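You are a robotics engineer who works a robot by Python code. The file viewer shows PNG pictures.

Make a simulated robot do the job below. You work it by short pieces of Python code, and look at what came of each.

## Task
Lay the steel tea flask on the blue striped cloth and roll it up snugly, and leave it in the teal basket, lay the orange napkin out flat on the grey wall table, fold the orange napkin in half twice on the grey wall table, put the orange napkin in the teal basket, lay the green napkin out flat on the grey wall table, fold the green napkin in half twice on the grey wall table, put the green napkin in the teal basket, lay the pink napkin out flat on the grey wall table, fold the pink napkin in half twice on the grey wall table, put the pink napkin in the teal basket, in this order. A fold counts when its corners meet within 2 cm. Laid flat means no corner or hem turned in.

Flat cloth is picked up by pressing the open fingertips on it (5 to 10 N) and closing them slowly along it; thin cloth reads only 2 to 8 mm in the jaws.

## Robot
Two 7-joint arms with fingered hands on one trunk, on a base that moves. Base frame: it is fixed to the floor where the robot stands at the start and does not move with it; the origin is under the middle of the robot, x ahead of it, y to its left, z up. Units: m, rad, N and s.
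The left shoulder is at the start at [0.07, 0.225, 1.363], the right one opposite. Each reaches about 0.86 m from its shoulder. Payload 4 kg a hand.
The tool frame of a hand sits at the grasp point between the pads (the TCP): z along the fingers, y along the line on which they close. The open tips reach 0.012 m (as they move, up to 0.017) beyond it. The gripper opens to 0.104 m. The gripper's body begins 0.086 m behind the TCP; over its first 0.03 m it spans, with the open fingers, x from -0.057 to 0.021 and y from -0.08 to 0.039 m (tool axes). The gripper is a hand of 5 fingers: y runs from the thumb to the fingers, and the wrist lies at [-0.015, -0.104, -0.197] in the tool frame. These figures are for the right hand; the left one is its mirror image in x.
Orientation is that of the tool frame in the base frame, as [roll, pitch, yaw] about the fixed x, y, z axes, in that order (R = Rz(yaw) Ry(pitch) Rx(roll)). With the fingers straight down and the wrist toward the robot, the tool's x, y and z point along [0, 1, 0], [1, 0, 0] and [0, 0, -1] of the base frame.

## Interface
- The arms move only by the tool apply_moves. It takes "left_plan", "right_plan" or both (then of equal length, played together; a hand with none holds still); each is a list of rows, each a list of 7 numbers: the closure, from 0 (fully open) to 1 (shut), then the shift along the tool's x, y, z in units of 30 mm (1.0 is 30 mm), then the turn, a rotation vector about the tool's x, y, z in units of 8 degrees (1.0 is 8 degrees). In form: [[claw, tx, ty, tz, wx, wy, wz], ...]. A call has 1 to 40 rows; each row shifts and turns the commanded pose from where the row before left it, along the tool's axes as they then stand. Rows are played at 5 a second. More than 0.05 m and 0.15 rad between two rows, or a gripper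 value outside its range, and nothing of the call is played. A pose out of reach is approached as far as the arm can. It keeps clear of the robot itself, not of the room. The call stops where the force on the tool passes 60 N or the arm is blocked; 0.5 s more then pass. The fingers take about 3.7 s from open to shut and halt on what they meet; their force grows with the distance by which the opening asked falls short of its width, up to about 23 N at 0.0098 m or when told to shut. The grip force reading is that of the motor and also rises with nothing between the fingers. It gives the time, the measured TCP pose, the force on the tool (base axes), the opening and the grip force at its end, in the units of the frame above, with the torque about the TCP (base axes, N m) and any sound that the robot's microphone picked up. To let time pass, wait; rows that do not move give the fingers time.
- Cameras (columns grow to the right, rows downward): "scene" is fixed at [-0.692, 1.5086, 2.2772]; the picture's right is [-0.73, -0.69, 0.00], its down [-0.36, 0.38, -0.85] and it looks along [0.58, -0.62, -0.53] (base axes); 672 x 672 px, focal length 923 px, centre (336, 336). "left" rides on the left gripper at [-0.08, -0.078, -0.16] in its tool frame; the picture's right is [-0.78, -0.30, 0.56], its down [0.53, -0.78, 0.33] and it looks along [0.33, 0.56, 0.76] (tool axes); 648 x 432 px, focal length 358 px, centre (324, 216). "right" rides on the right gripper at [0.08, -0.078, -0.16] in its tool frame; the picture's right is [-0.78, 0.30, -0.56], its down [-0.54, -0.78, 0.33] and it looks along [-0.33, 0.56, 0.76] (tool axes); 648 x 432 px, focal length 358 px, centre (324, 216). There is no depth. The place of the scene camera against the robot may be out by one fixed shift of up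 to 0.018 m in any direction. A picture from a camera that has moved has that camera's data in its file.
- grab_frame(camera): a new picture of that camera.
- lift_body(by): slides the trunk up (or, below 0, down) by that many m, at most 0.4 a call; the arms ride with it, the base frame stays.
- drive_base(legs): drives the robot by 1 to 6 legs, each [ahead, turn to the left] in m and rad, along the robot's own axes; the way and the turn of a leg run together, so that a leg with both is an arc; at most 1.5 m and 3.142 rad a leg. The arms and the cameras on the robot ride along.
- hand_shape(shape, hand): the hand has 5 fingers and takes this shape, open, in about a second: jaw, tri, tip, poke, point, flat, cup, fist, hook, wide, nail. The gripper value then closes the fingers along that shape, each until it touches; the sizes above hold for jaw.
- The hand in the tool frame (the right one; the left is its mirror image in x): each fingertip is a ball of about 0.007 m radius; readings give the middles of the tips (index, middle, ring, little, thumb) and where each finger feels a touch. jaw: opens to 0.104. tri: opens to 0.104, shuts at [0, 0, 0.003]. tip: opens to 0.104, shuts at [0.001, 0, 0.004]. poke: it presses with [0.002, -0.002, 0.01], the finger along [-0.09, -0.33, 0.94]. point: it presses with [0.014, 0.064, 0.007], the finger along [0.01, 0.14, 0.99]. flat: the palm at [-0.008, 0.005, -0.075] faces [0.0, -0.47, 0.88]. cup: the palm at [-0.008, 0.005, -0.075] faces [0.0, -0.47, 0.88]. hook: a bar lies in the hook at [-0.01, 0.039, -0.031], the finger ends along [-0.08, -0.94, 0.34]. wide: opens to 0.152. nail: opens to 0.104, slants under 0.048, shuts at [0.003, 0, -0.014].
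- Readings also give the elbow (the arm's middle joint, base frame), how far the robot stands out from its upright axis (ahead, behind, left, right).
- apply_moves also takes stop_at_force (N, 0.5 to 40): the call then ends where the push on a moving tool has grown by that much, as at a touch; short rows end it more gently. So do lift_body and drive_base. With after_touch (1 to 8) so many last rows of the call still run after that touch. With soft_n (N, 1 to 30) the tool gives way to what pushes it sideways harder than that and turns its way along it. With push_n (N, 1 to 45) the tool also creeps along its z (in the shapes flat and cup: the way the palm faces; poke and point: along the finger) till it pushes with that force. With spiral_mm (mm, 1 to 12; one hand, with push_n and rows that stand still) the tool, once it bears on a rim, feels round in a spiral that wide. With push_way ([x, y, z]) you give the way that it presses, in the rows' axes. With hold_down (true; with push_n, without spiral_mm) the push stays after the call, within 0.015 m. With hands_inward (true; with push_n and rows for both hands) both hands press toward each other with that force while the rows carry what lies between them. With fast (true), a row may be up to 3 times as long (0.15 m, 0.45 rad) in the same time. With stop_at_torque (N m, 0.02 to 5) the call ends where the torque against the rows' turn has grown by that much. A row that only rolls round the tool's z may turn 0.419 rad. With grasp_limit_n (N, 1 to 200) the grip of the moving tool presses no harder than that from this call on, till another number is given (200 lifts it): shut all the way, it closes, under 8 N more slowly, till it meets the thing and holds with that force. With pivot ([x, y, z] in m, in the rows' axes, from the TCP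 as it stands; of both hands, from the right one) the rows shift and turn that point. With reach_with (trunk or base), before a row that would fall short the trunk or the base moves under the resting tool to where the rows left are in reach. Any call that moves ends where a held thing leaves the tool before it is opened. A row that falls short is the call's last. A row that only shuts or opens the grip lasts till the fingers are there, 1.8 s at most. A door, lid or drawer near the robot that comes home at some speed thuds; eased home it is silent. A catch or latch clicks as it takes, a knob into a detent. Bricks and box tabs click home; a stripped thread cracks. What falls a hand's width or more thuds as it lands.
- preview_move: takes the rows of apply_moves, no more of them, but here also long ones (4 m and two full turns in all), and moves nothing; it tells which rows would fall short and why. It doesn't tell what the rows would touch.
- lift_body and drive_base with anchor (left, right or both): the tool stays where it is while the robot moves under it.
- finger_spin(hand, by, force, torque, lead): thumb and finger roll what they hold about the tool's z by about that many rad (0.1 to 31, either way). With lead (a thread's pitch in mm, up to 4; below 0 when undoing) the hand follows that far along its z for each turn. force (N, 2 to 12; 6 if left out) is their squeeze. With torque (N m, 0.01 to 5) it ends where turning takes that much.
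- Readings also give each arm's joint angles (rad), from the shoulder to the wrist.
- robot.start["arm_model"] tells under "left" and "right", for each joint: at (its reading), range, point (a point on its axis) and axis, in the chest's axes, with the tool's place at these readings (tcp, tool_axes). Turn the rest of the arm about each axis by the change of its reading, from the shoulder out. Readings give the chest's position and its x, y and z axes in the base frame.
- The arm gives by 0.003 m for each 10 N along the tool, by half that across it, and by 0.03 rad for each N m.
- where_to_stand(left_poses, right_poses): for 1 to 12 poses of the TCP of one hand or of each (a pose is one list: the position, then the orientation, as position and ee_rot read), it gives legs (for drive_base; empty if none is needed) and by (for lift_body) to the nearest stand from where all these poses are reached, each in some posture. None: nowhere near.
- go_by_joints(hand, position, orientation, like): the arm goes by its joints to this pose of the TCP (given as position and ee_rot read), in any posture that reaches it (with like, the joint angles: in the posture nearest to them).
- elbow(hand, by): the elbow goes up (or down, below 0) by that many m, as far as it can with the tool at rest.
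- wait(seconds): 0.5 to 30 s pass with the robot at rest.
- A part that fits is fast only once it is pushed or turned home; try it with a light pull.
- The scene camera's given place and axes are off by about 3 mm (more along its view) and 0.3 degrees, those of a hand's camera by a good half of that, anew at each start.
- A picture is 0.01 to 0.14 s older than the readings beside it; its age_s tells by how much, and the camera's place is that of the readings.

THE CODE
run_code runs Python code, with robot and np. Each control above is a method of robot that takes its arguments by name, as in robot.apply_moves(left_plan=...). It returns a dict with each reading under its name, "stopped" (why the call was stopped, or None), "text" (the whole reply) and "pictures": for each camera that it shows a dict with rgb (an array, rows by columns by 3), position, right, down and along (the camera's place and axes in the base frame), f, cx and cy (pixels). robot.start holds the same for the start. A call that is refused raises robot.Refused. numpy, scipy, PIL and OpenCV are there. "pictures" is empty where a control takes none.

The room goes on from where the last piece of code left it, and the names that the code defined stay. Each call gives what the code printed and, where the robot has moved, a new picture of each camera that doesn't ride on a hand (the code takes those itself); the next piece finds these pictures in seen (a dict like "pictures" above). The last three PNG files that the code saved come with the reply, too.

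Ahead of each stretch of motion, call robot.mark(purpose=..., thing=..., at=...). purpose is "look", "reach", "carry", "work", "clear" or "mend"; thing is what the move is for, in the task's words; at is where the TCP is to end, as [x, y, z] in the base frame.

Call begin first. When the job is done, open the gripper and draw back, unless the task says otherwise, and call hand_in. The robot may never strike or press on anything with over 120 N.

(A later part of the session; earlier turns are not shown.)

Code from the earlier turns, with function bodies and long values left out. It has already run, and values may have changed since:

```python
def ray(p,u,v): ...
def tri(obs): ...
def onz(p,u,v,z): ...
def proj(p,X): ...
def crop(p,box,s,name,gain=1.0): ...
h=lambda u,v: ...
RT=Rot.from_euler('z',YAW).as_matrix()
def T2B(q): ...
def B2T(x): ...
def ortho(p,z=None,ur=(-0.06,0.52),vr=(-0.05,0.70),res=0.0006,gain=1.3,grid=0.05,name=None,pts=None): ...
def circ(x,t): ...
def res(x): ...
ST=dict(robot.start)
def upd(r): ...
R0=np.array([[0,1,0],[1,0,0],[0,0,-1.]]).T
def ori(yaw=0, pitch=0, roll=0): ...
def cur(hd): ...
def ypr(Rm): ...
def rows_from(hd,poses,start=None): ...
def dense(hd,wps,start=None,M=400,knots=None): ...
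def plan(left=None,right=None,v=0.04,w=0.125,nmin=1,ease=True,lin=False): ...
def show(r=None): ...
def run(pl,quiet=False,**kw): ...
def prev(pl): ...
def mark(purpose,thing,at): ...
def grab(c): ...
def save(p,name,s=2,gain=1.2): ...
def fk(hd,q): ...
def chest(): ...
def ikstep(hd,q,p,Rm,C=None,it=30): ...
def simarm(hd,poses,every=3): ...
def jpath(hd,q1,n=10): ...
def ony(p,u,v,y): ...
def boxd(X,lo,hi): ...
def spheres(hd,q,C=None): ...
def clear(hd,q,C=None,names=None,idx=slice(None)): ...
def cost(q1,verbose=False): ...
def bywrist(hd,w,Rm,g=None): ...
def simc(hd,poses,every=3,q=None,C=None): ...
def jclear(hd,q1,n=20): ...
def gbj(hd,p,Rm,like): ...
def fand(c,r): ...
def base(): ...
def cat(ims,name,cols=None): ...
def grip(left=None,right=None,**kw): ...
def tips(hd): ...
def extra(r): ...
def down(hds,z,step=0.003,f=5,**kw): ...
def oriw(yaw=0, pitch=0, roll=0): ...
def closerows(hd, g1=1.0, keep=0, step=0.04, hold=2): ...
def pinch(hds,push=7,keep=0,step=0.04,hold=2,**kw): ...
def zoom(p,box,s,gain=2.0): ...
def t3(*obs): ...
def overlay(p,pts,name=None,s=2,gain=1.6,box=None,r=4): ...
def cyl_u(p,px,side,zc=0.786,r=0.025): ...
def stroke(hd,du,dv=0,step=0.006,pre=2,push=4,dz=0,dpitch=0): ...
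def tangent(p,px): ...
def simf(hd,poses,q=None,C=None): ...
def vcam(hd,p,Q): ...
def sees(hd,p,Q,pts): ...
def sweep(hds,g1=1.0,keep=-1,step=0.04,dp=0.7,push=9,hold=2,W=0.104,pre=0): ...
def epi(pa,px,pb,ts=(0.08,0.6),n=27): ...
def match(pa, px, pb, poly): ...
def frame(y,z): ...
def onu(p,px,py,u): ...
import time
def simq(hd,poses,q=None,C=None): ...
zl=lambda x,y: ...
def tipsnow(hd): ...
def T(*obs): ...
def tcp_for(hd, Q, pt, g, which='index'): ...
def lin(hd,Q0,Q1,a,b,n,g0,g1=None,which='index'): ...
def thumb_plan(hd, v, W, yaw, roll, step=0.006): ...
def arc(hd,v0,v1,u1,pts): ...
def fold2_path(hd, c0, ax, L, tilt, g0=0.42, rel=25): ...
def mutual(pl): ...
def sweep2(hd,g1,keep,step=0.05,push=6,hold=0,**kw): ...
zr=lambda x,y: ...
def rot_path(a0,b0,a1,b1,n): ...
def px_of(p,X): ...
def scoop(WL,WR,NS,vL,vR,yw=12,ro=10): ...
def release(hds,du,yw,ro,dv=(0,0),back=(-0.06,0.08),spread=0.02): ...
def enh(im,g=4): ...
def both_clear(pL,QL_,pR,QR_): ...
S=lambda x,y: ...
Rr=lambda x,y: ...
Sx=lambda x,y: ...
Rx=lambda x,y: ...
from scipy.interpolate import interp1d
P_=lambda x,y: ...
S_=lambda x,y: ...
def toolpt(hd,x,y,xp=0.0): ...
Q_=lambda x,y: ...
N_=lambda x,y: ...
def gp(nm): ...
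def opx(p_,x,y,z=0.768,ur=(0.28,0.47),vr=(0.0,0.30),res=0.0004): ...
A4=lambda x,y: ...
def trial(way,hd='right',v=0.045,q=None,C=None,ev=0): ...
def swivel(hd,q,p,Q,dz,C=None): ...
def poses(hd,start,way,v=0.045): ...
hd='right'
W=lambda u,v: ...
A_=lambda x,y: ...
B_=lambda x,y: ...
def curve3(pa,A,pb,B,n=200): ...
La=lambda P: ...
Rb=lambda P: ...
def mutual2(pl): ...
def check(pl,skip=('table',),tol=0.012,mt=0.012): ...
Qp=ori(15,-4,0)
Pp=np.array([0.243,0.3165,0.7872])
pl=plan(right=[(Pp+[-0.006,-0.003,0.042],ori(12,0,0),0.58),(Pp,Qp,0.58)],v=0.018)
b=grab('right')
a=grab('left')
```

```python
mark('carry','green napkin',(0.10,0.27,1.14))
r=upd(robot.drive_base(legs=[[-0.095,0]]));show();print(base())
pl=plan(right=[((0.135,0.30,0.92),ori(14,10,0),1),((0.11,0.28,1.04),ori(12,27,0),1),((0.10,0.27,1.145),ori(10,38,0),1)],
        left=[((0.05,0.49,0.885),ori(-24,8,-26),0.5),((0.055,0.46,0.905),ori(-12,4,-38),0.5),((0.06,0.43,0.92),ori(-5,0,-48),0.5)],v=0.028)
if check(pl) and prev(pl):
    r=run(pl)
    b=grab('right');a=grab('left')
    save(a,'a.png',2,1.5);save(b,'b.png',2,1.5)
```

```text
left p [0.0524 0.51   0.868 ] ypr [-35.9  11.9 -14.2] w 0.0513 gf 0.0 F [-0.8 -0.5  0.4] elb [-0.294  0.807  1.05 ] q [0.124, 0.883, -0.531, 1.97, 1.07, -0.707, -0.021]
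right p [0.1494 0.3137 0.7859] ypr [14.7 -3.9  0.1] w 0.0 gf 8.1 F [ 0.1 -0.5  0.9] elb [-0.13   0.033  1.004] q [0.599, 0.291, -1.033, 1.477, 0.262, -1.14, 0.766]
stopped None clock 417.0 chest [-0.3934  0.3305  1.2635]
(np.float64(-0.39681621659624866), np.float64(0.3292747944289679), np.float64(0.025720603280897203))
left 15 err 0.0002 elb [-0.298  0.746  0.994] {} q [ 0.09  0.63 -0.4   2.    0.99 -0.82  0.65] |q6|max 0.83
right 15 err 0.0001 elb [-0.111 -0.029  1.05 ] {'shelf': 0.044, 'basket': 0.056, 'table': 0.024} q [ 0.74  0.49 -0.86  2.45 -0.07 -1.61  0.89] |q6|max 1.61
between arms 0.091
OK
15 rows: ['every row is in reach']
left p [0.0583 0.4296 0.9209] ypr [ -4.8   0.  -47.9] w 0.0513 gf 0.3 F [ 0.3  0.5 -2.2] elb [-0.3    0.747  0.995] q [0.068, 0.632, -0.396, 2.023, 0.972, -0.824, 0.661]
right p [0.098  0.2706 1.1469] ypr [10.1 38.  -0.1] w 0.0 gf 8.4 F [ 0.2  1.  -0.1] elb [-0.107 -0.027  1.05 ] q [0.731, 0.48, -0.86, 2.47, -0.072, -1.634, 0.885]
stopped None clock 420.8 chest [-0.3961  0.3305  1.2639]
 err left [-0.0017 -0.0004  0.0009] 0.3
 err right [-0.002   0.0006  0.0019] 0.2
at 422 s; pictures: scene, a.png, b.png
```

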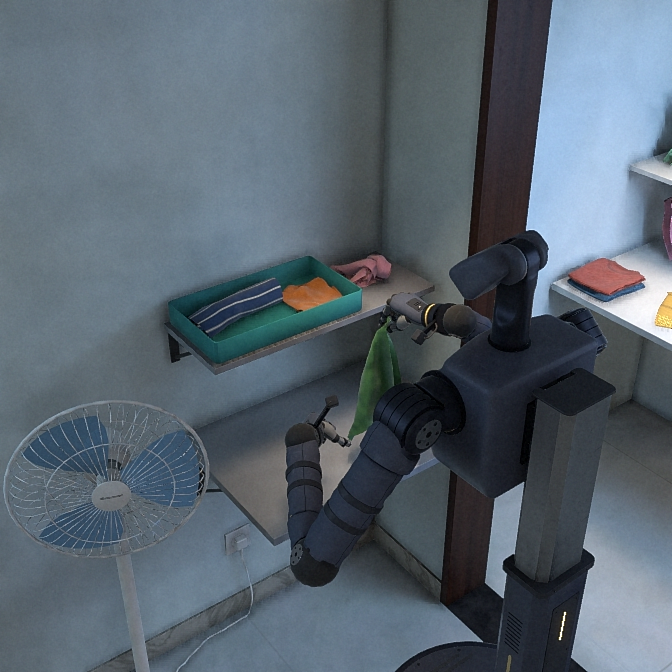

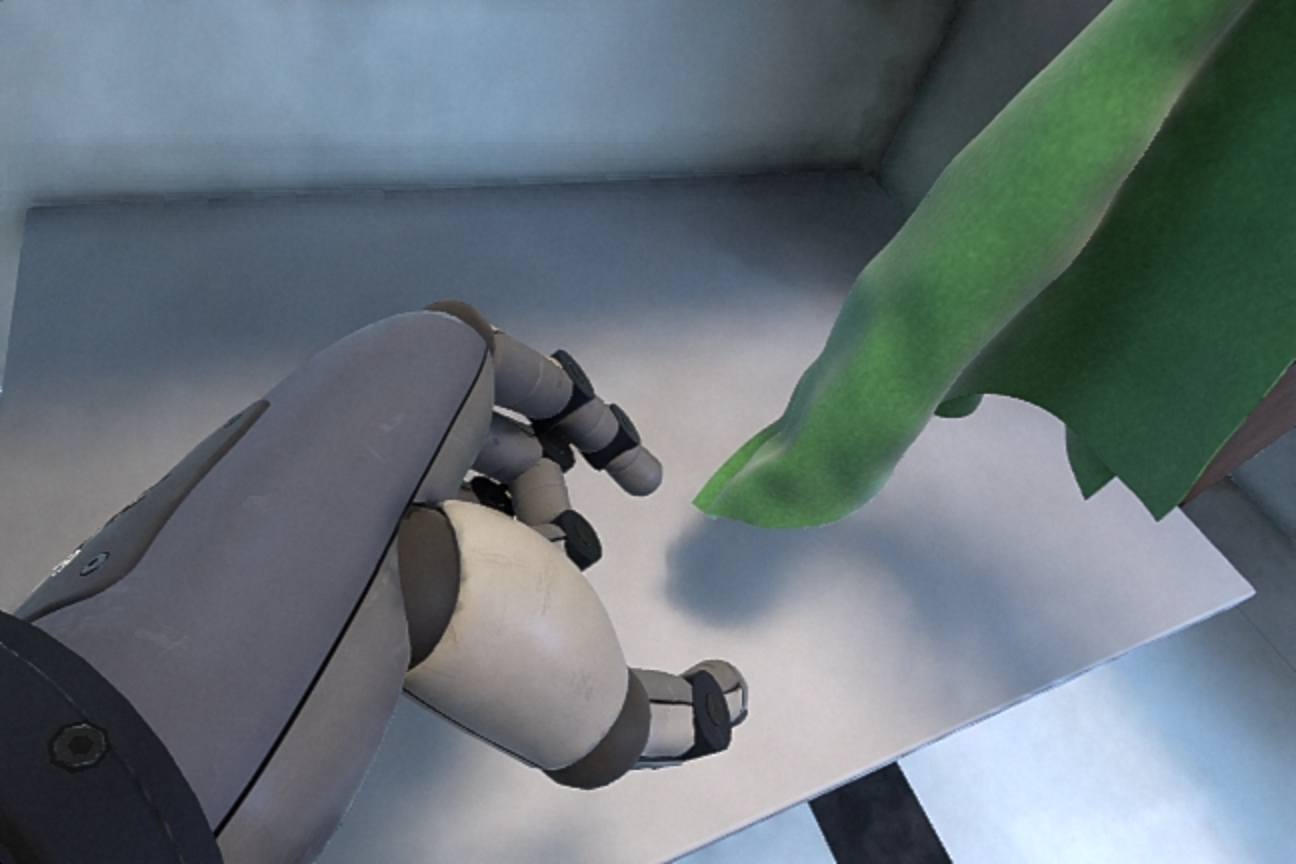

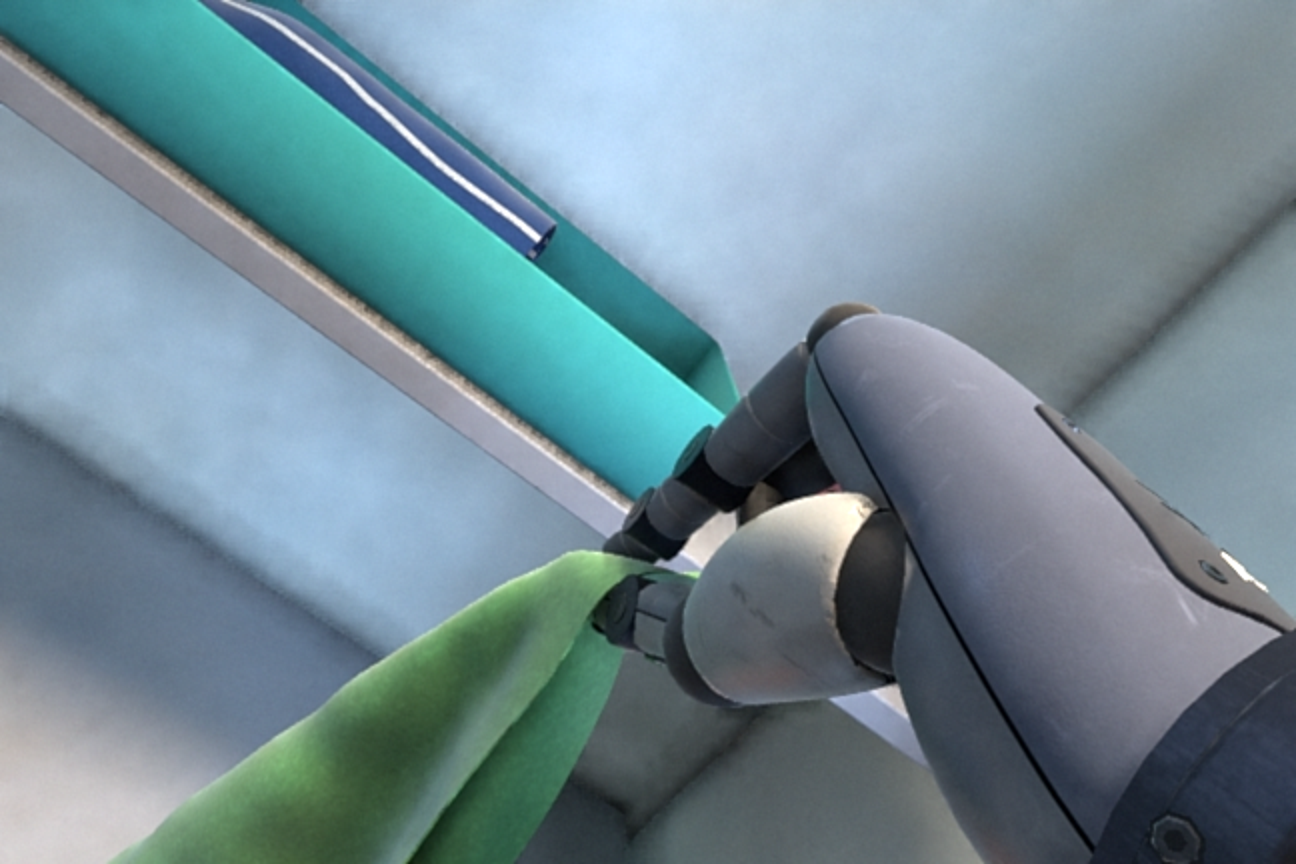

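```python
c=grab('scene');H1=a;HS=c
cat([zoom(a,(330,160,480,280),6.5,1.8),zoom(c,(325,380,400,460),11,1.8)],'b.png')
```

```text
at 425 s; pictures: b.png
```

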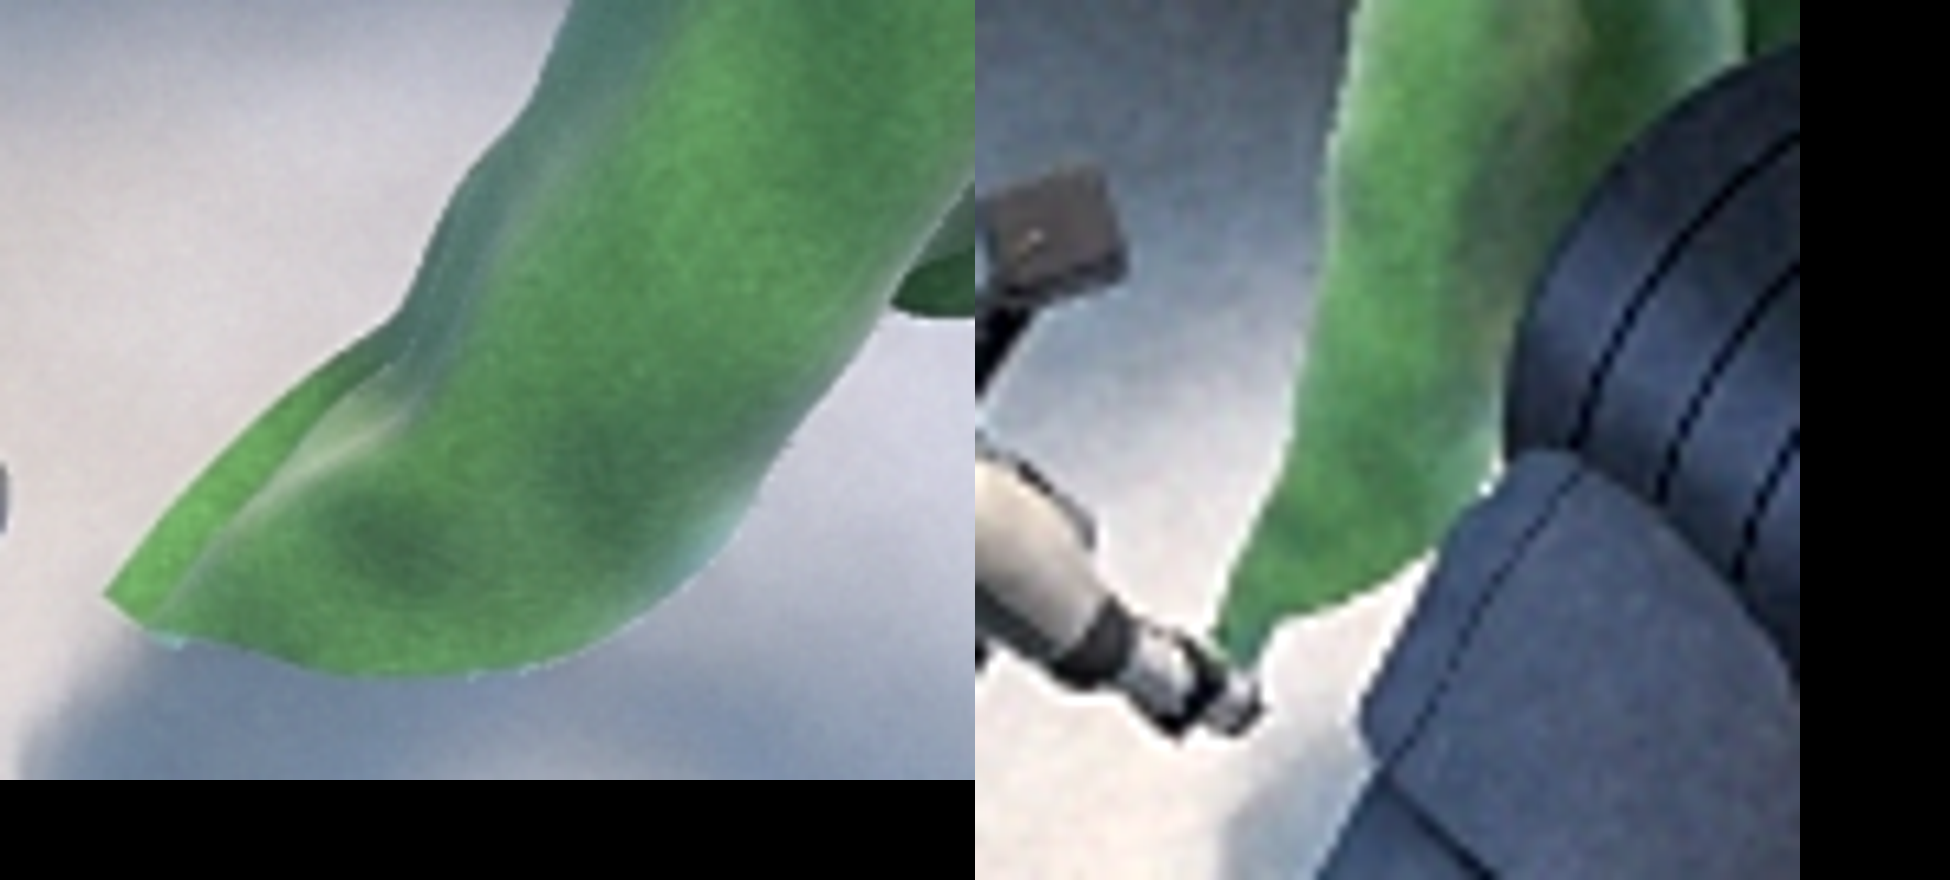

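```python
a=grab('left');c=grab('scene');H1=a;HS=c
pin=tips('right')[[0,4]].mean(0);print(pin,B2T(a['position']))
def along(p_,x,y,ds):
    o,d=ray(p_,x,y);d=d/np.linalg.norm(d);return [B2T(o+d*s) for s in ds]
for nm,(x,y) in [('K1',(346.2,251.8)),('K3',(580,260)),('bottom',(543.5,248.5))]:
    print(nm)
    for X in along(a,x,y,np.arange(0.2,0.42,0.025)): print('  ',X.round(3),round(np.linalg.norm(X-pin),3),proj(c,T2B(X)).round(1))
save(a,'a.png',2,1.5);cat([zoom(c,(300,290,440,470),5,1.6)],'c.png')
```

```text
[0.0992 0.2706 1.1429] [-0.0134  0.5017  1.0883]
K1
   [0.071 0.417 0.928] 0.262 [338.5 431.1]
   [0.082 0.407 0.908] 0.272 [339.5 434. ]
   [0.092 0.396 0.888] 0.285 [340.4 436.8]
   [0.103 0.386 0.868] 0.298 [341.3 439.5]
   [0.113 0.375 0.848] 0.314 [342.2 442.2]
   [0.124 0.365 0.828] 0.33 [343.1 444.9]
   [0.135 0.354 0.807] 0.347 [344.  447.4]
   [0.145 0.344 0.787] 0.366 [344.8 450. ]
   [0.156 0.333 0.767] 0.385 [345.6 452.5]
K3
   [0.013 0.338 0.977] 0.199 [380.5 414.7]
   [0.017 0.318 0.963] 0.204 [386.2 415.7]
   [0.02  0.297 0.949] 0.211 [391.9 416.7]
   [0.023 0.277 0.935] 0.222 [397.5 417.7]
   [0.027 0.256 0.921] 0.234 [403.  418.7]
   [0.03  0.236 0.907] 0.249 [408.3 419.6]
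   [0.033 0.215 0.893] 0.265 [413.6 420.6]
   [0.037 0.195 0.879] 0.282 [418.8 421.5]
   [0.04  0.174 0.865] 0.3 [423.9 422.4]
bottom
   [0.025 0.345 0.971] 0.201 [375.1 415.2]
   [0.03  0.325 0.956] 0.206 [380.2 416.2]
   [0.035 0.305 0.941] 0.214 [385.2 417.3]
   [0.04  0.286 0.927] 0.225 [390.2 418.3]
   [0.045 0.266 0.912] 0.237 [395.1 419.3]
   [0.05  0.246 0.897] 0.252 [399.8 420.3]
   [0.054 0.227 0.883] 0.268 [404.5 421.3]
   [0.059 0.207 0.868] 0.285 [409.1 422.2]
   [0.064 0.187 0.853] 0.303 [413.6 423.2]
at 425 s; pictures: a.png, c.png
```

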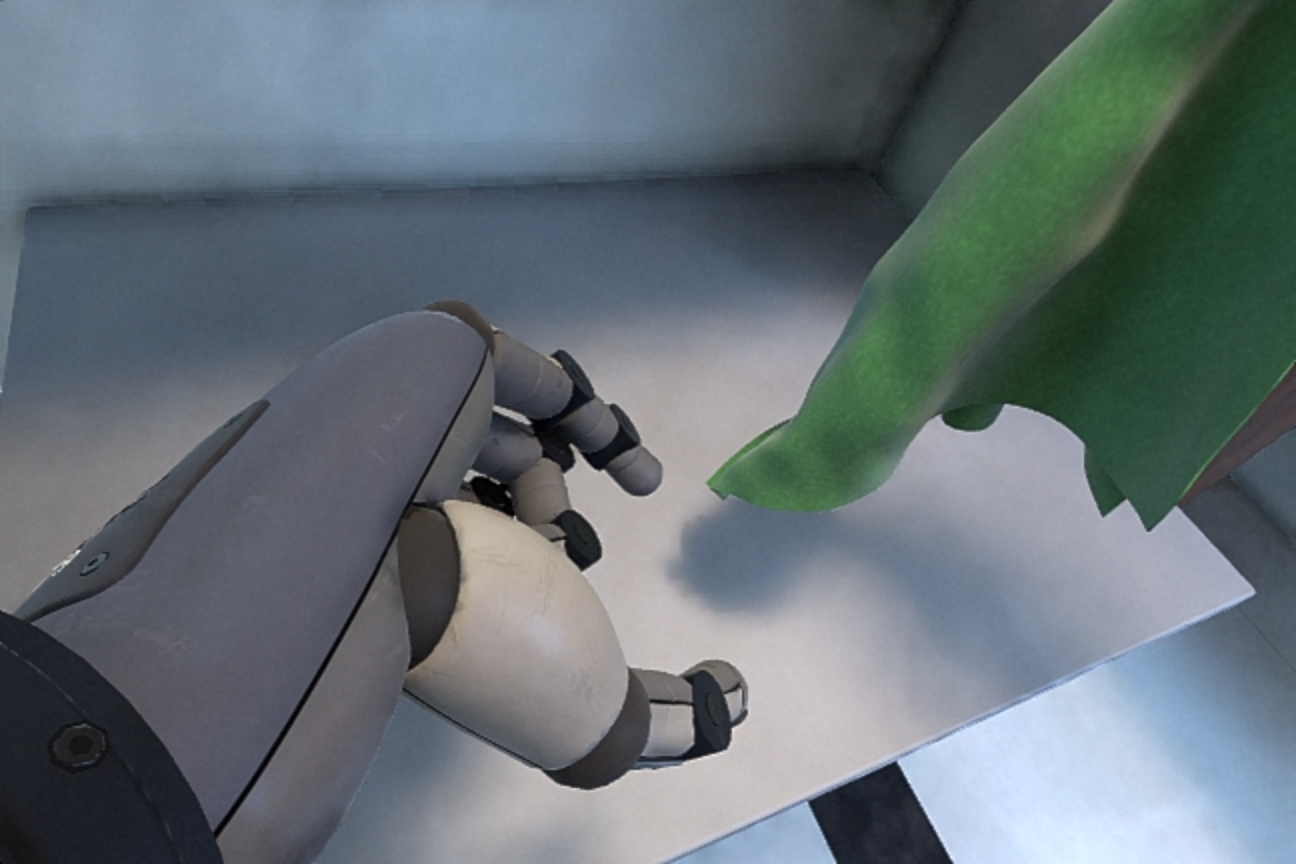

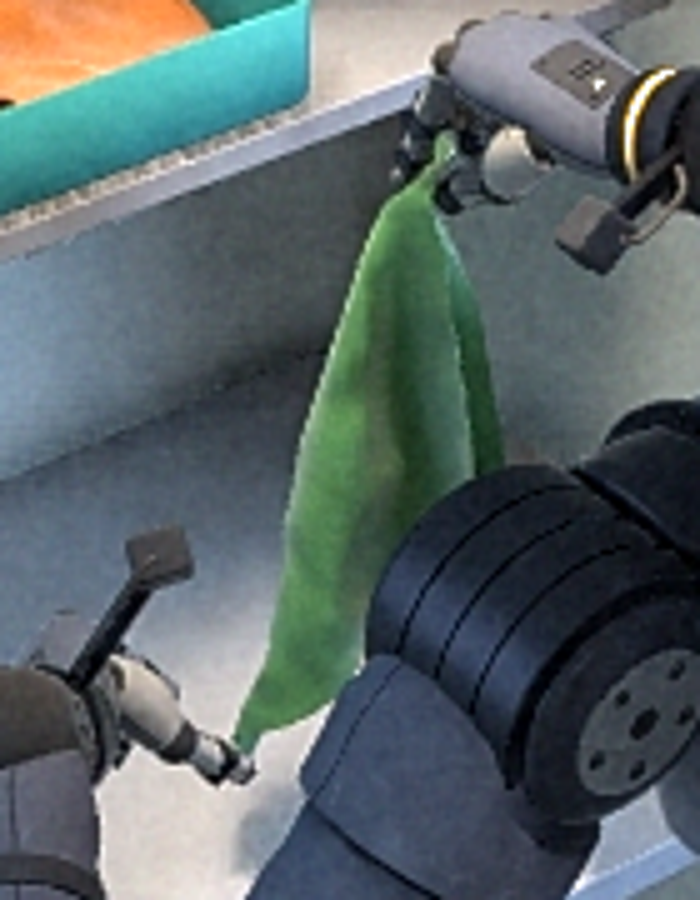

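```python
def ori_zy(az,dn,yaz=None,tilt=0):
    az_,dn_=np.radians([az,dn]);z=np.array([np.cos(dn_)*np.cos(az_),np.cos(dn_)*np.sin(az_),-np.sin(dn_)])
    ya=np.radians(az+90 if yaz is None else yaz);y=np.array([np.cos(ya),np.sin(ya),np.tan(np.radians(tilt))]);y-=z*(y@z);y/=np.linalg.norm(y)
    return np.c_[np.cross(y,z),y,z]
print(R0)
QL=ori_zy(-18,28);PL=np.array([0.0,0.40,0.925])
pl=plan(right=[((0.125,0.32,1.14),ori(2,41,0),1),((0.148,0.375,1.13),ori(-8,44,0),1)],
        left=[((0.01,0.46,0.925),ori_zy(-50,38,35),0.55),(PL,QL,0.58)],v=0.02,w=0.13)
check(pl);prev(pl)
sees('left',PL,QL,[(0.076,0.367,0.89),(0.148,0.375,1.13),(0.2,0.42,0.8)])
q=simq('left',pl['left'])[0][-1]
s=poses('left',(PL,QL),[((0.088,0.372,0.90),ori_zy(-12,26))]);print(simq('left',s,q)[0][-1].round(2))
```

```text
[[ 0.  1.  0.]
 [ 1.  0.  0.]
 [ 0.  0. -1.]]
left 12 err 0.0005 elb [-0.51   0.415  1.018] {} q [-0.68 -0.4  -0.49  2.1  -1.5  -0.66  2.27] |q6|max 0.81
right 12 err 0.0002 elb [-0.077  0.118  1.049] {'shelf': 0.056, 'basket': 0.025} q [ 0.83  0.04 -1.13  1.95 -0.58 -1.78  1.04] |q6|max 1.78
between arms 0.043
OK
12 rows: ['every row is in reach']
left [[412, 309], [839, -37], [398, 265]]
[-0.29 -0.4  -0.47  1.74 -1.53 -0.91  2.47]
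at 425 s; pictures: scene
```

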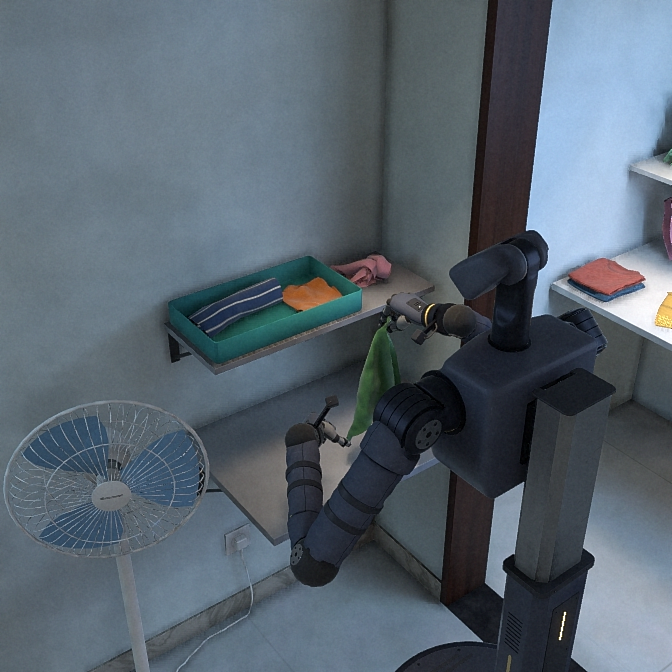

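```python
from scipy.optimize import brentq
def onsphere(p_,x,y,ctr,R_):
    o,d=ray(p_,x,y);d=d/np.linalg.norm(d);o=B2T(o);d=RT.T@d;m=o-ctr;bq=m@d;disc=bq*bq-(m@m-R_*R_)
    return o+d*(-bq+np.sqrt(max(disc,0)))
hem=[(1148,530),(1126,500),(1105,468),(1085,441),(1060,420),(1035,408),(1005,404),(975,405),(945,413)]
for L0 in (0.24,0.25,0.26):
    X=onsphere(a,hem[0][0]/2,hem[0][1]/2,pin,np.hypot(L0,0.02));t=0;out=[X]
    for x,y in hem[1:]:
        t1=t+0.015
        for _ in range(8):
            X1=onsphere(a,x/2,y/2,pin,np.hypot(L0,t1-0.02));t1=t+np.linalg.norm(X1-X)
        X,t=X1,t1;out.append(X)
    out=np.array(out);print(L0,round(t,3));print(out.round(3)[[0,1,2,3,5,8]]);d_=out[3]-out[0];print('s az',np.degrees(np.arctan2(d_[1],d_[0])).round(0))
print('K3',onsphere(a,1104/2,516/2,pin,0.25).round(3),'diag',onsphere(a,354,242,pin,0.345).round(3))
```

```text
0.24 0.108
[[0.027 0.255 0.914]
 [0.04  0.249 0.911]
 [0.054 0.242 0.909]
 [0.068 0.236 0.906]
 [0.091 0.238 0.9  ]
 [0.106 0.268 0.888]]
s az -24.0
0.25 0.11
[[0.029 0.241 0.904]
 [0.042 0.236 0.902]
 [0.058 0.229 0.9  ]
 [0.072 0.224 0.897]
 [0.096 0.226 0.891]
 [0.112 0.257 0.878]]
s az -22.0
0.26 0.114
[[0.031 0.228 0.895]
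 [0.045 0.223 0.893]
 [0.061 0.217 0.891]
 [0.076 0.212 0.889]
 [0.101 0.215 0.883]
 [0.117 0.246 0.868]]
s az -20.0
K3 [0.04  0.251 0.901] diag [0.143 0.342 0.808]
at 425 s; pictures: none, as the robot has not moved
```

```python
QL=ori_zy(-40,30);PL=np.array([0.005,0.405,0.925])
pl=plan(right=[((0.12,0.315,1.14),ori(3,40,0),1),((0.14,0.36,1.13),ori(-6,42,0),1)],
        left=[((0.02,0.44,0.925),ori_zy(-65,37,22),0.55),(PL,QL,0.58)],v=0.014,w=0.13)
mark('reach','green napkin',(0.075,0.345,0.895))
if check(pl) and prev(pl):
    r=run(pl)
    time.sleep(2)
    a=grab('left');c=grab('scene');H2=a
    save(a,'a.png',2,1.6);cat([zoom(c,(280,290,420,470),5,1.6)],'c.png')
```

```text
left 9 err 0.0 elb [-0.509  0.431  1.009] {} q [-0.67 -0.36 -0.27  2.25 -0.37 -0.48  1.16] |q6|max 0.81
right 9 err 0.0 elb [-0.079  0.101  1.047] {'shelf': 0.058, 'basket': 0.032} q [ 0.82  0.09 -1.11  2.03 -0.52 -1.79  1.01] |q6|max 1.79
between arms 0.073
OK
9 rows: ['every row is in reach']
left p [0.0047 0.4054 0.9243] ypr [ 49.8  -0.2 -60. ] w 0.0446 gf 0.1 F [ 1.7 -0.1 -1.3] elb [-0.447  0.62   0.961] q [-0.41, 0.237, -0.623, 2.264, -0.833, -0.888, 2.075]
right p [0.1399 0.3596 1.1296] ypr [-6.2 42.1  0.2] w 0.0 gf 8.1 F [ 0.4 -1.9  0.4] elb [-0.073  0.102  1.045] q [0.819, 0.089, -1.117, 2.056, -0.536, -1.806, 1.014]
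stopped None clock 428.4 chest [-0.3961  0.3307  1.2637]
 err left [-0.0003  0.0004 -0.0007] 0.4
 err right [-0.0001 -0.0004 -0.0004] 0.3
at 431 s; pictures: scene, a.png, c.png
```

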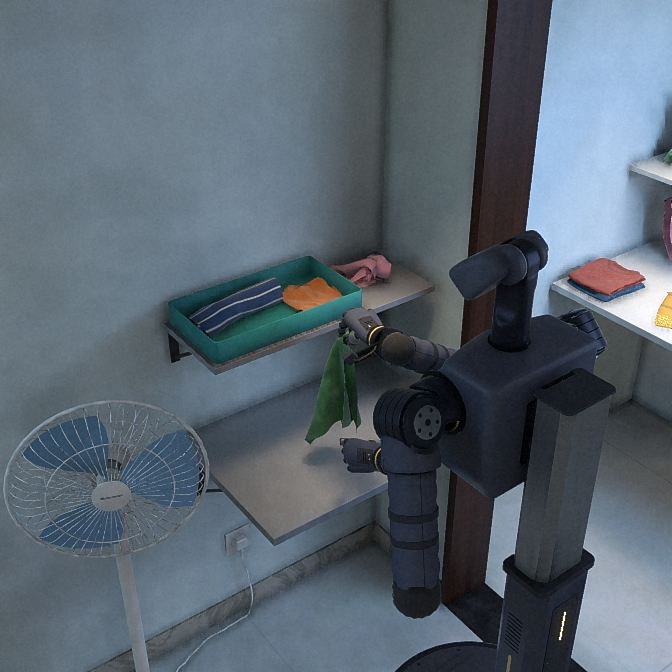

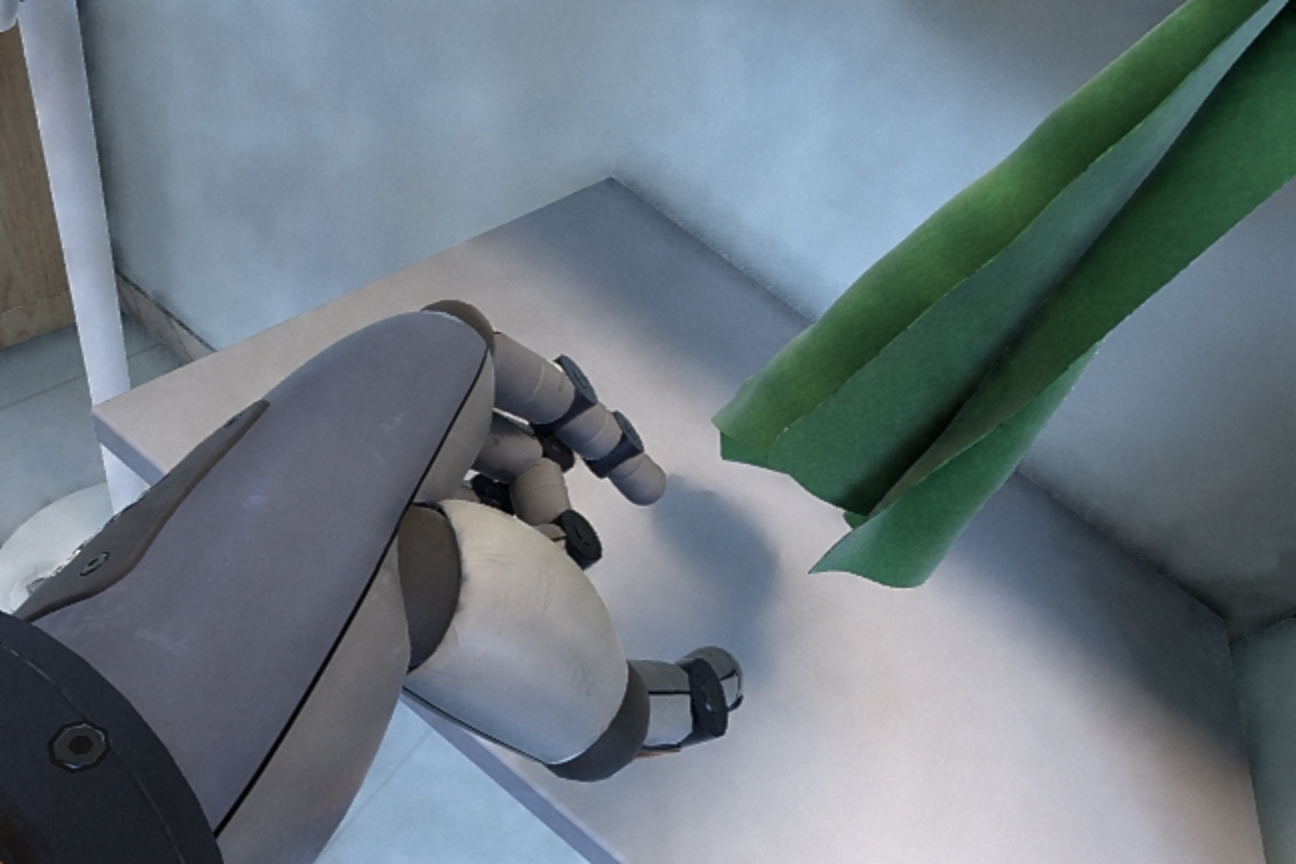

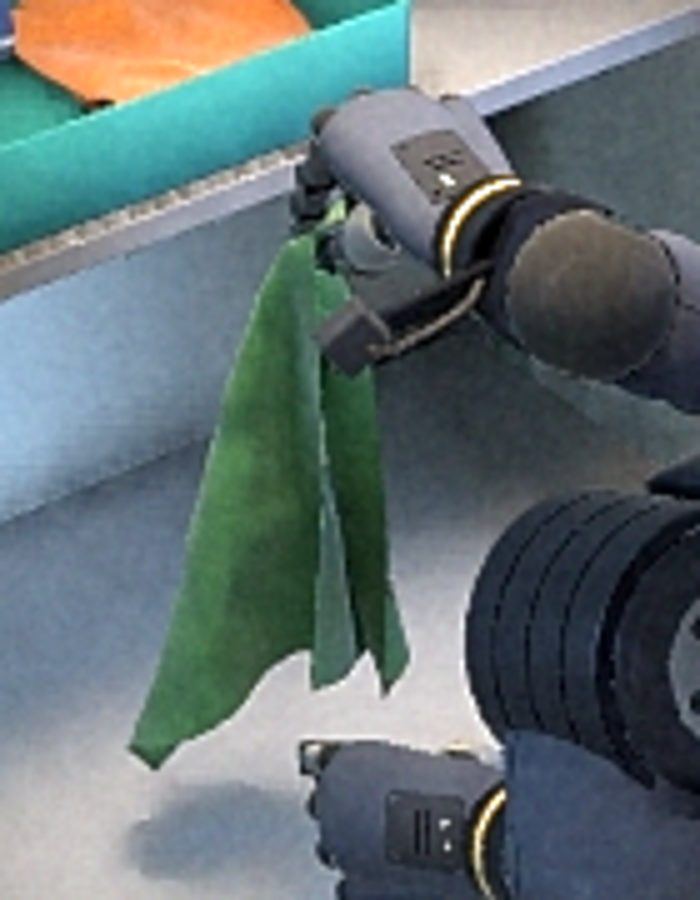

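```python
cat([zoom(a,(345,150,520,305),5.5,2.4),zoom(c,(330,385,370,437),17,2.2)],'b.png')
pin=tips('right')[[0,4]].mean(0)
S_=lambda x,y:(c,280+x/5,290+y/5)
for nm,p1,p2 in[('K1',(765,460),(312,688)),('K3',(809,572),(385,697)),('diag',(721,459),(155,770)),('diag2',(713,420),(128,748))]:
    X=T((a,p1[0]/2,p1[1]/2),S_(*p2));print(nm,X,np.linalg.norm(X[0]-pin).round(3))
print('right thumb tip in scene',proj(c,T2B(tips('right')[4])),'left index',proj(c,T2B(tips('left')[0])),'left thumb',proj(c,T2B(tips('left')[4])))
```

```text
K1 (array([0.0807, 0.398 , 0.9187]), array([0.0039, 0.0039])) 0.219
K3 (array([0.0656, 0.3637, 0.9055]), array([0.0055, 0.0055])) 0.233
diag (array([0.1983, 0.4111, 0.8023]), array([0.0012, 0.0012])) 0.332
diag2 (array([0.1973, 0.4278, 0.8236]), array([0.0021, 0.0021])) 0.314
right thumb tip in scene [342.7107 342.8556] left index [347.0922 443.7938] left thumb [372.2532 444.8314]
at 431 s; pictures: b.png
```

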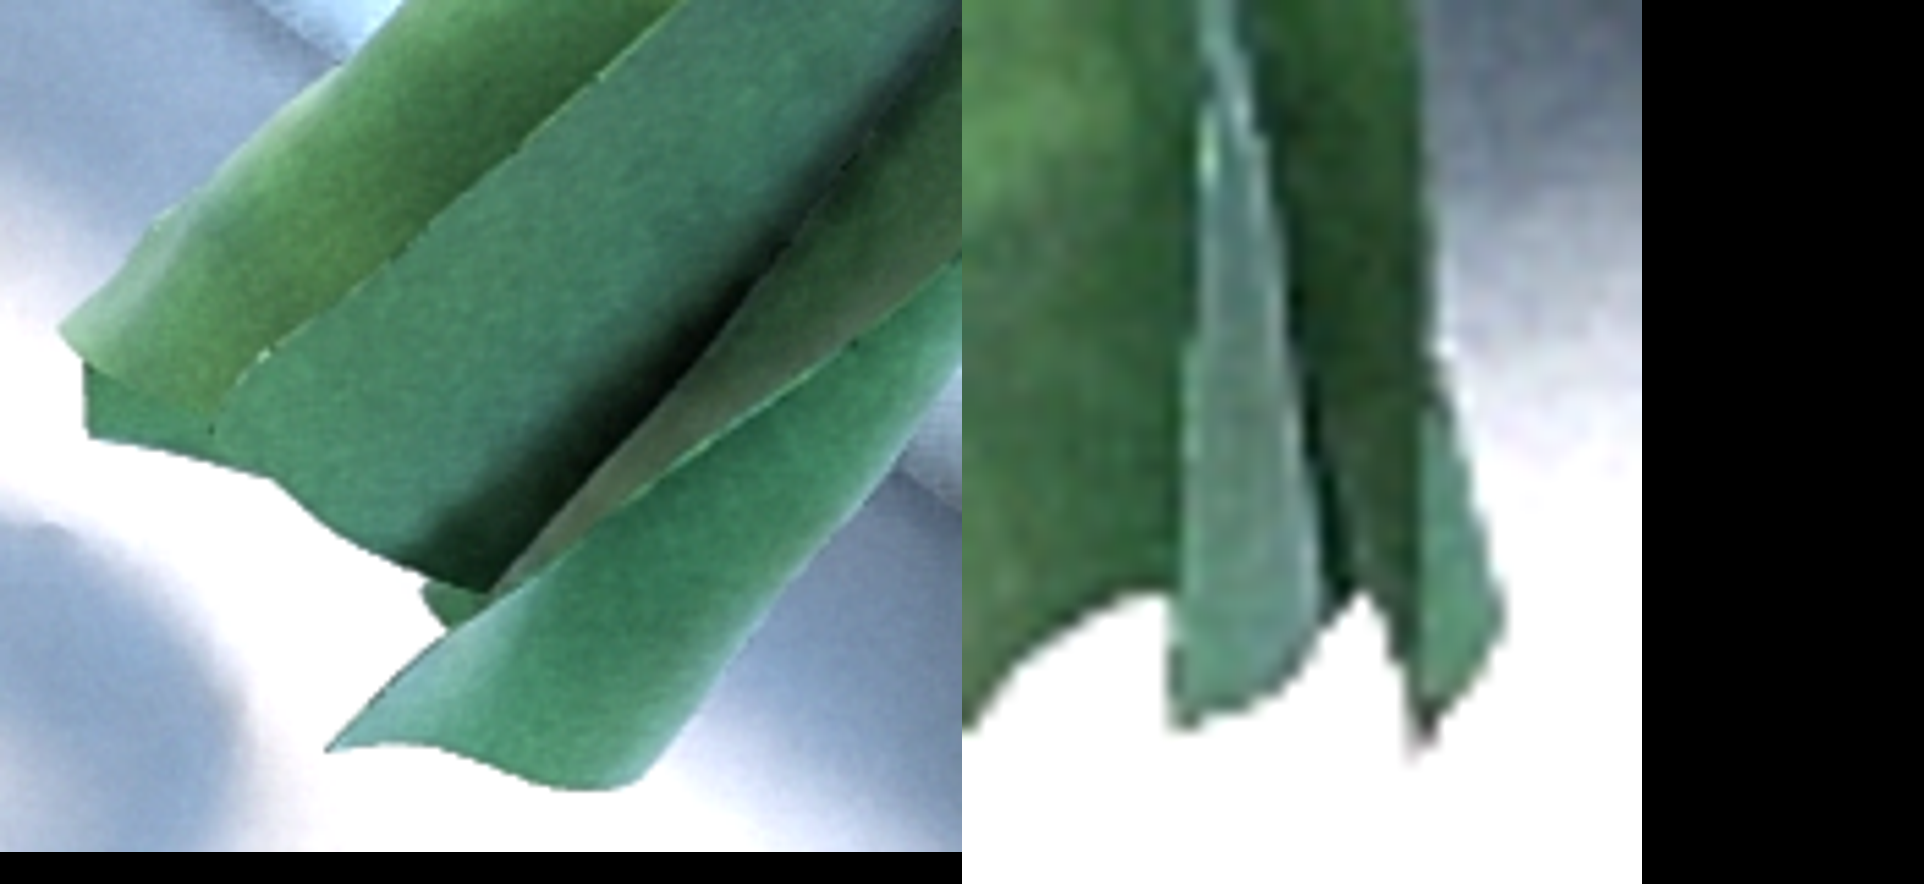

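```python
Sz=lambda x,y:(c,330+(x-962)/17+3.6,385+y/17+2.3);Az=lambda x,y:(a,345+x/5.5,150+y/5.5)
for nm,p1,p2 in[('K1',(213,438),(1175,730)),('K3',(325,751),(1415,762)),('K1 bottom hem',(340,535),(1300,660)),('K3 fold',(630,785),(1505,615))]:
    X=T(Az(*p1),Sz(*p2));print(nm,X,np.linalg.norm(X[0]-pin).round(3))
for L0 in (0.23,0.24,0.25):
    hem=[(213,438),(272,480),(340,535),(420,572),(490,592)]
    X=onsphere(a,*Az(*hem[0])[1:],pin,np.hypot(L0,0.02));t=0;out=[X]
    for x,y in hem[1:]:
        t1=t+0.015
        for _ in range(8):
            X1=onsphere(a,*Az(x,y)[1:],pin,np.hypot(L0,t1-0.02));t1=t+np.linalg.norm(X1-X)
        X,t=X1,t1;out.append(X)
    print(L0,np.array(out).round(3).tolist())
print(pin,B2T(a['position']))
```

```text
K1 (array([0.0658, 0.3991, 0.926 ]), array([0.0005, 0.0005])) 0.217
K3 (array([0.0516, 0.3666, 0.9124]), array([0.0013, 0.0013])) 0.231
K1 bottom hem (array([0.0602, 0.3811, 0.932 ]), array([0.0009, 0.0009])) 0.211
K3 fold (array([0.0775, 0.3316, 0.9108]), array([0.002, 0.002])) 0.226
0.23 [[0.097, 0.397, 0.902], [0.099, 0.387, 0.901], [0.1, 0.375, 0.9], [0.107, 0.362, 0.897], [0.116, 0.351, 0.895]]
0.24 [[0.113, 0.396, 0.889], [0.115, 0.385, 0.888], [0.115, 0.372, 0.887], [0.122, 0.359, 0.885], [0.131, 0.347, 0.884]]
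0.25 [[0.128, 0.395, 0.877], [0.129, 0.384, 0.877], [0.13, 0.37, 0.876], [0.136, 0.356, 0.875], [0.144, 0.344, 0.873]]
[0.1411 0.3601 1.1254] [-0.1204  0.4108  1.0745]
at 431 s; pictures: none, as the robot has not moved
```

```python
QL=ori_zy(-74,30,tilt=-8);G_=np.array([0.069,0.378,0.947]);PL=G_-0.055*QL[:,2]
print(PL,ypr(QL))
pl=plan(left=[((0.025,0.432,0.955),ori_zy(-58,30,tilt=-4),0.58),(PL,QL,0.6)],v=0.02,w=0.12)
if check(pl) and prev(pl):
    r=run(pl);print(tips('left')[[0,4]])
    a=grab('left');c=grab('scene');H3=a
    save(a,'a.png',2,1.8);cat([zoom(c,(280,330,400,470),6,1.6)],'c.png')
```

```text
[0.0559 0.4238 0.9745] [ 29.6811 -11.8195 -59.2808]
left 6 err 0.0 elb [-0.301  0.787  1.029] {} q [ 0.11  0.8  -0.62  2.25  0.29 -0.73  1.8 ] |q6|max 0.89
between arms 0.028
OK
6 rows: ['every row is in reach']
left p [0.0558 0.4241 0.9755] ypr [ 29.3 -11.4 -59.4] w 0.0433 gf 0.1 F [ 0.   0.3 -1.2] elb [-0.299  0.789  1.031] q [0.096, 0.815, -0.623, 2.272, 0.264, -0.731, 1.824]
right p [0.1399 0.3595 1.1296] ypr [-6.2 42.1  0.2] w 0.0 gf 7.9 F [ 0.7 -1.2  0.2] elb [-0.073  0.102  1.045] q [0.82, 0.089, -1.117, 2.054, -0.536, -1.806, 1.014]
stopped None clock 433.0 chest [-0.3963  0.3304  1.2636]
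 err left [-0.0001  0.0004  0.001 ] 0.2
[[0.0841 0.4304 0.9706]
 [0.0291 0.4116 0.9768]]
at 434 s; pictures: scene, a.png, c.png
```

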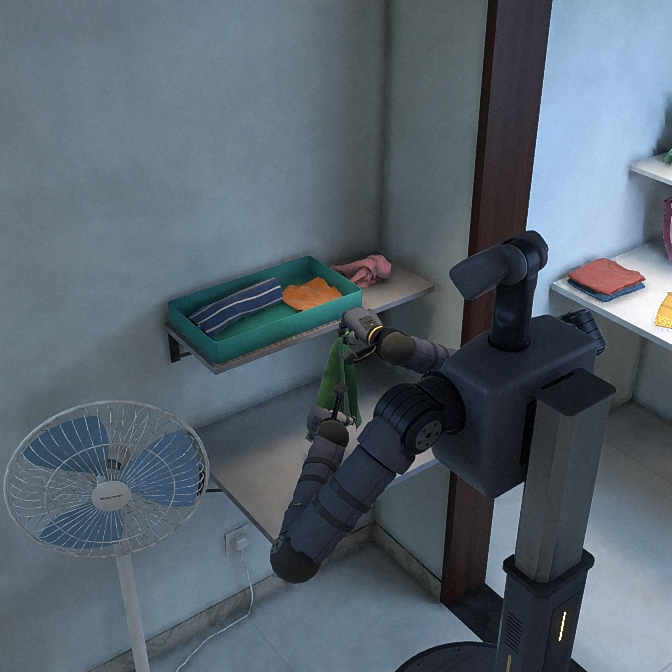

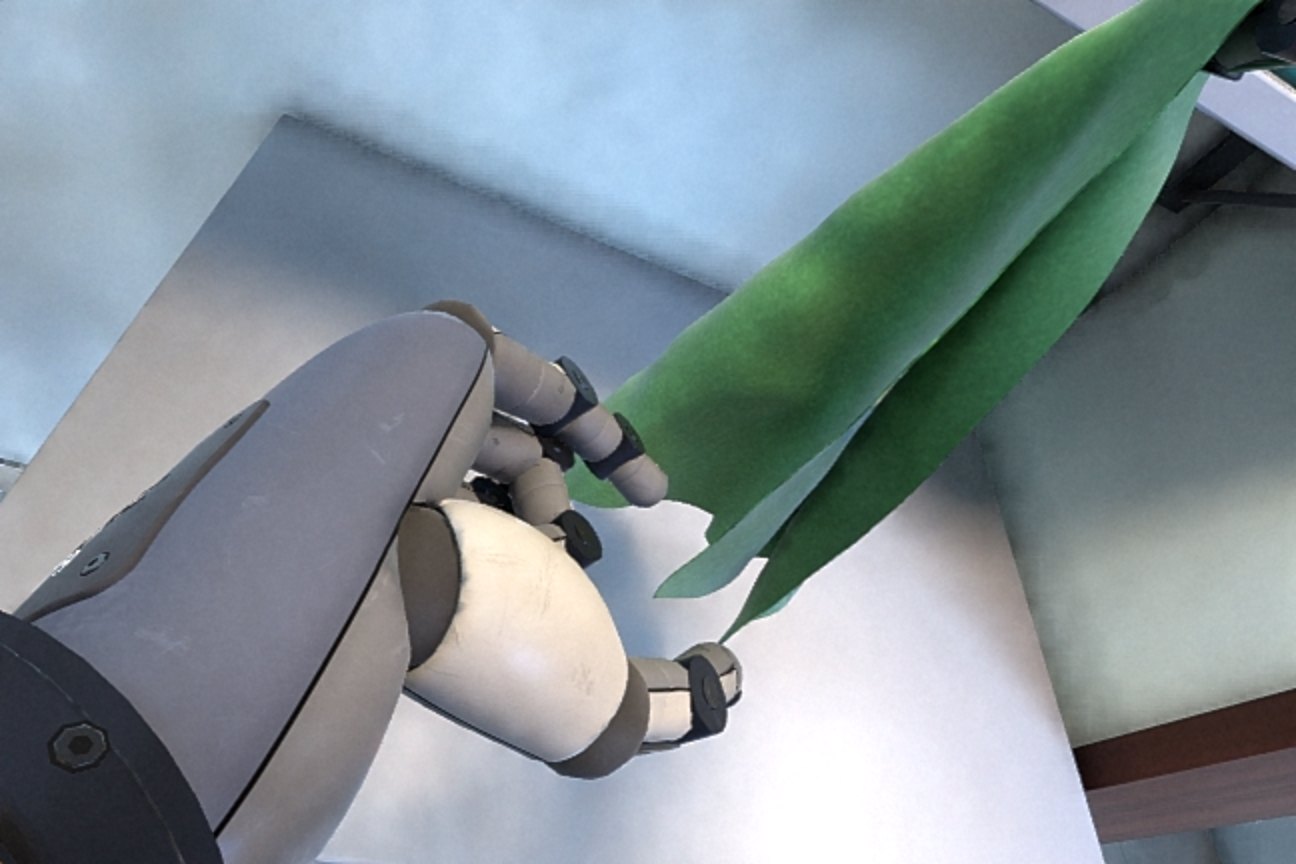

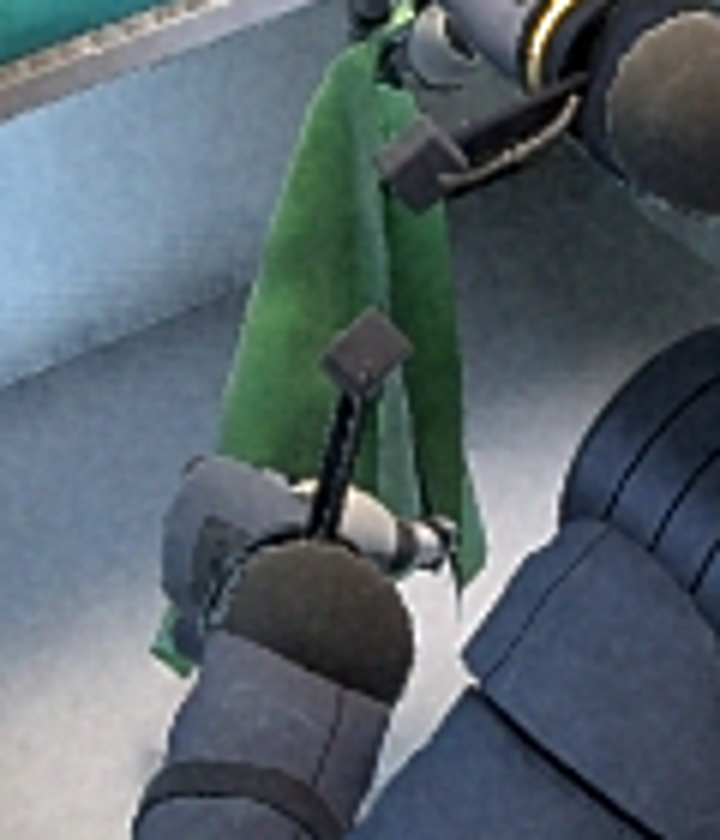

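```python
Az=lambda x,y:(H2,345+x/5.5,150+y/5.5)
K1=T(Az(213,438),(a,654/2,597/2));K3=T(Az(325,751),(a,720/2,642/2));print(K1,K3,np.linalg.norm(K1[0]-pin))
A2=lambda P:[(345+x/5.5,150+y/5.5) for x,y in P];A3=lambda P:[(x/2,y/2) for x,y in P]
print('top hem');print(curve3(H2,A2([(240,380),(265,355),(350,290),(440,215),(520,150),(600,75)]),a,A3([(654,597),(668,577),(690,560),(722,540),(770,497),(820,452),(870,410),(920,357)])).round(3))
print('bottom hem');print(curve3(H2,A2([(272,480),(340,535),(420,572),(490,592)]),a,A3([(654,597),(680,598),(705,595),(725,585),(742,570),(752,558),(768,558)])).round(3))
cat([zoom(a,(300,230,420,335),8,2.4)],'b.png')
```

```text
(array([0.0794, 0.399 , 0.9148]), array([0.0012, 0.0012])) (array([0.081 , 0.3578, 0.8843]), array([0.0017, 0.0017])) 0.22288195083114146
top hem
[[0.081 0.4   0.924 0.   ]
 [0.082 0.4   0.929 0.   ]
 [0.084 0.397 0.943 0.   ]
 [0.084 0.394 0.958 0.   ]
 [0.087 0.392 0.969 0.   ]
 [0.088 0.391 0.981 0.   ]]
bottom hem
[[0.081 0.389 0.915 0.   ]
 [0.088 0.377 0.909 0.   ]
 [0.098 0.364 0.904 0.   ]
 [0.11  0.352 0.899 0.   ]]
at 434 s; pictures: b.png
```

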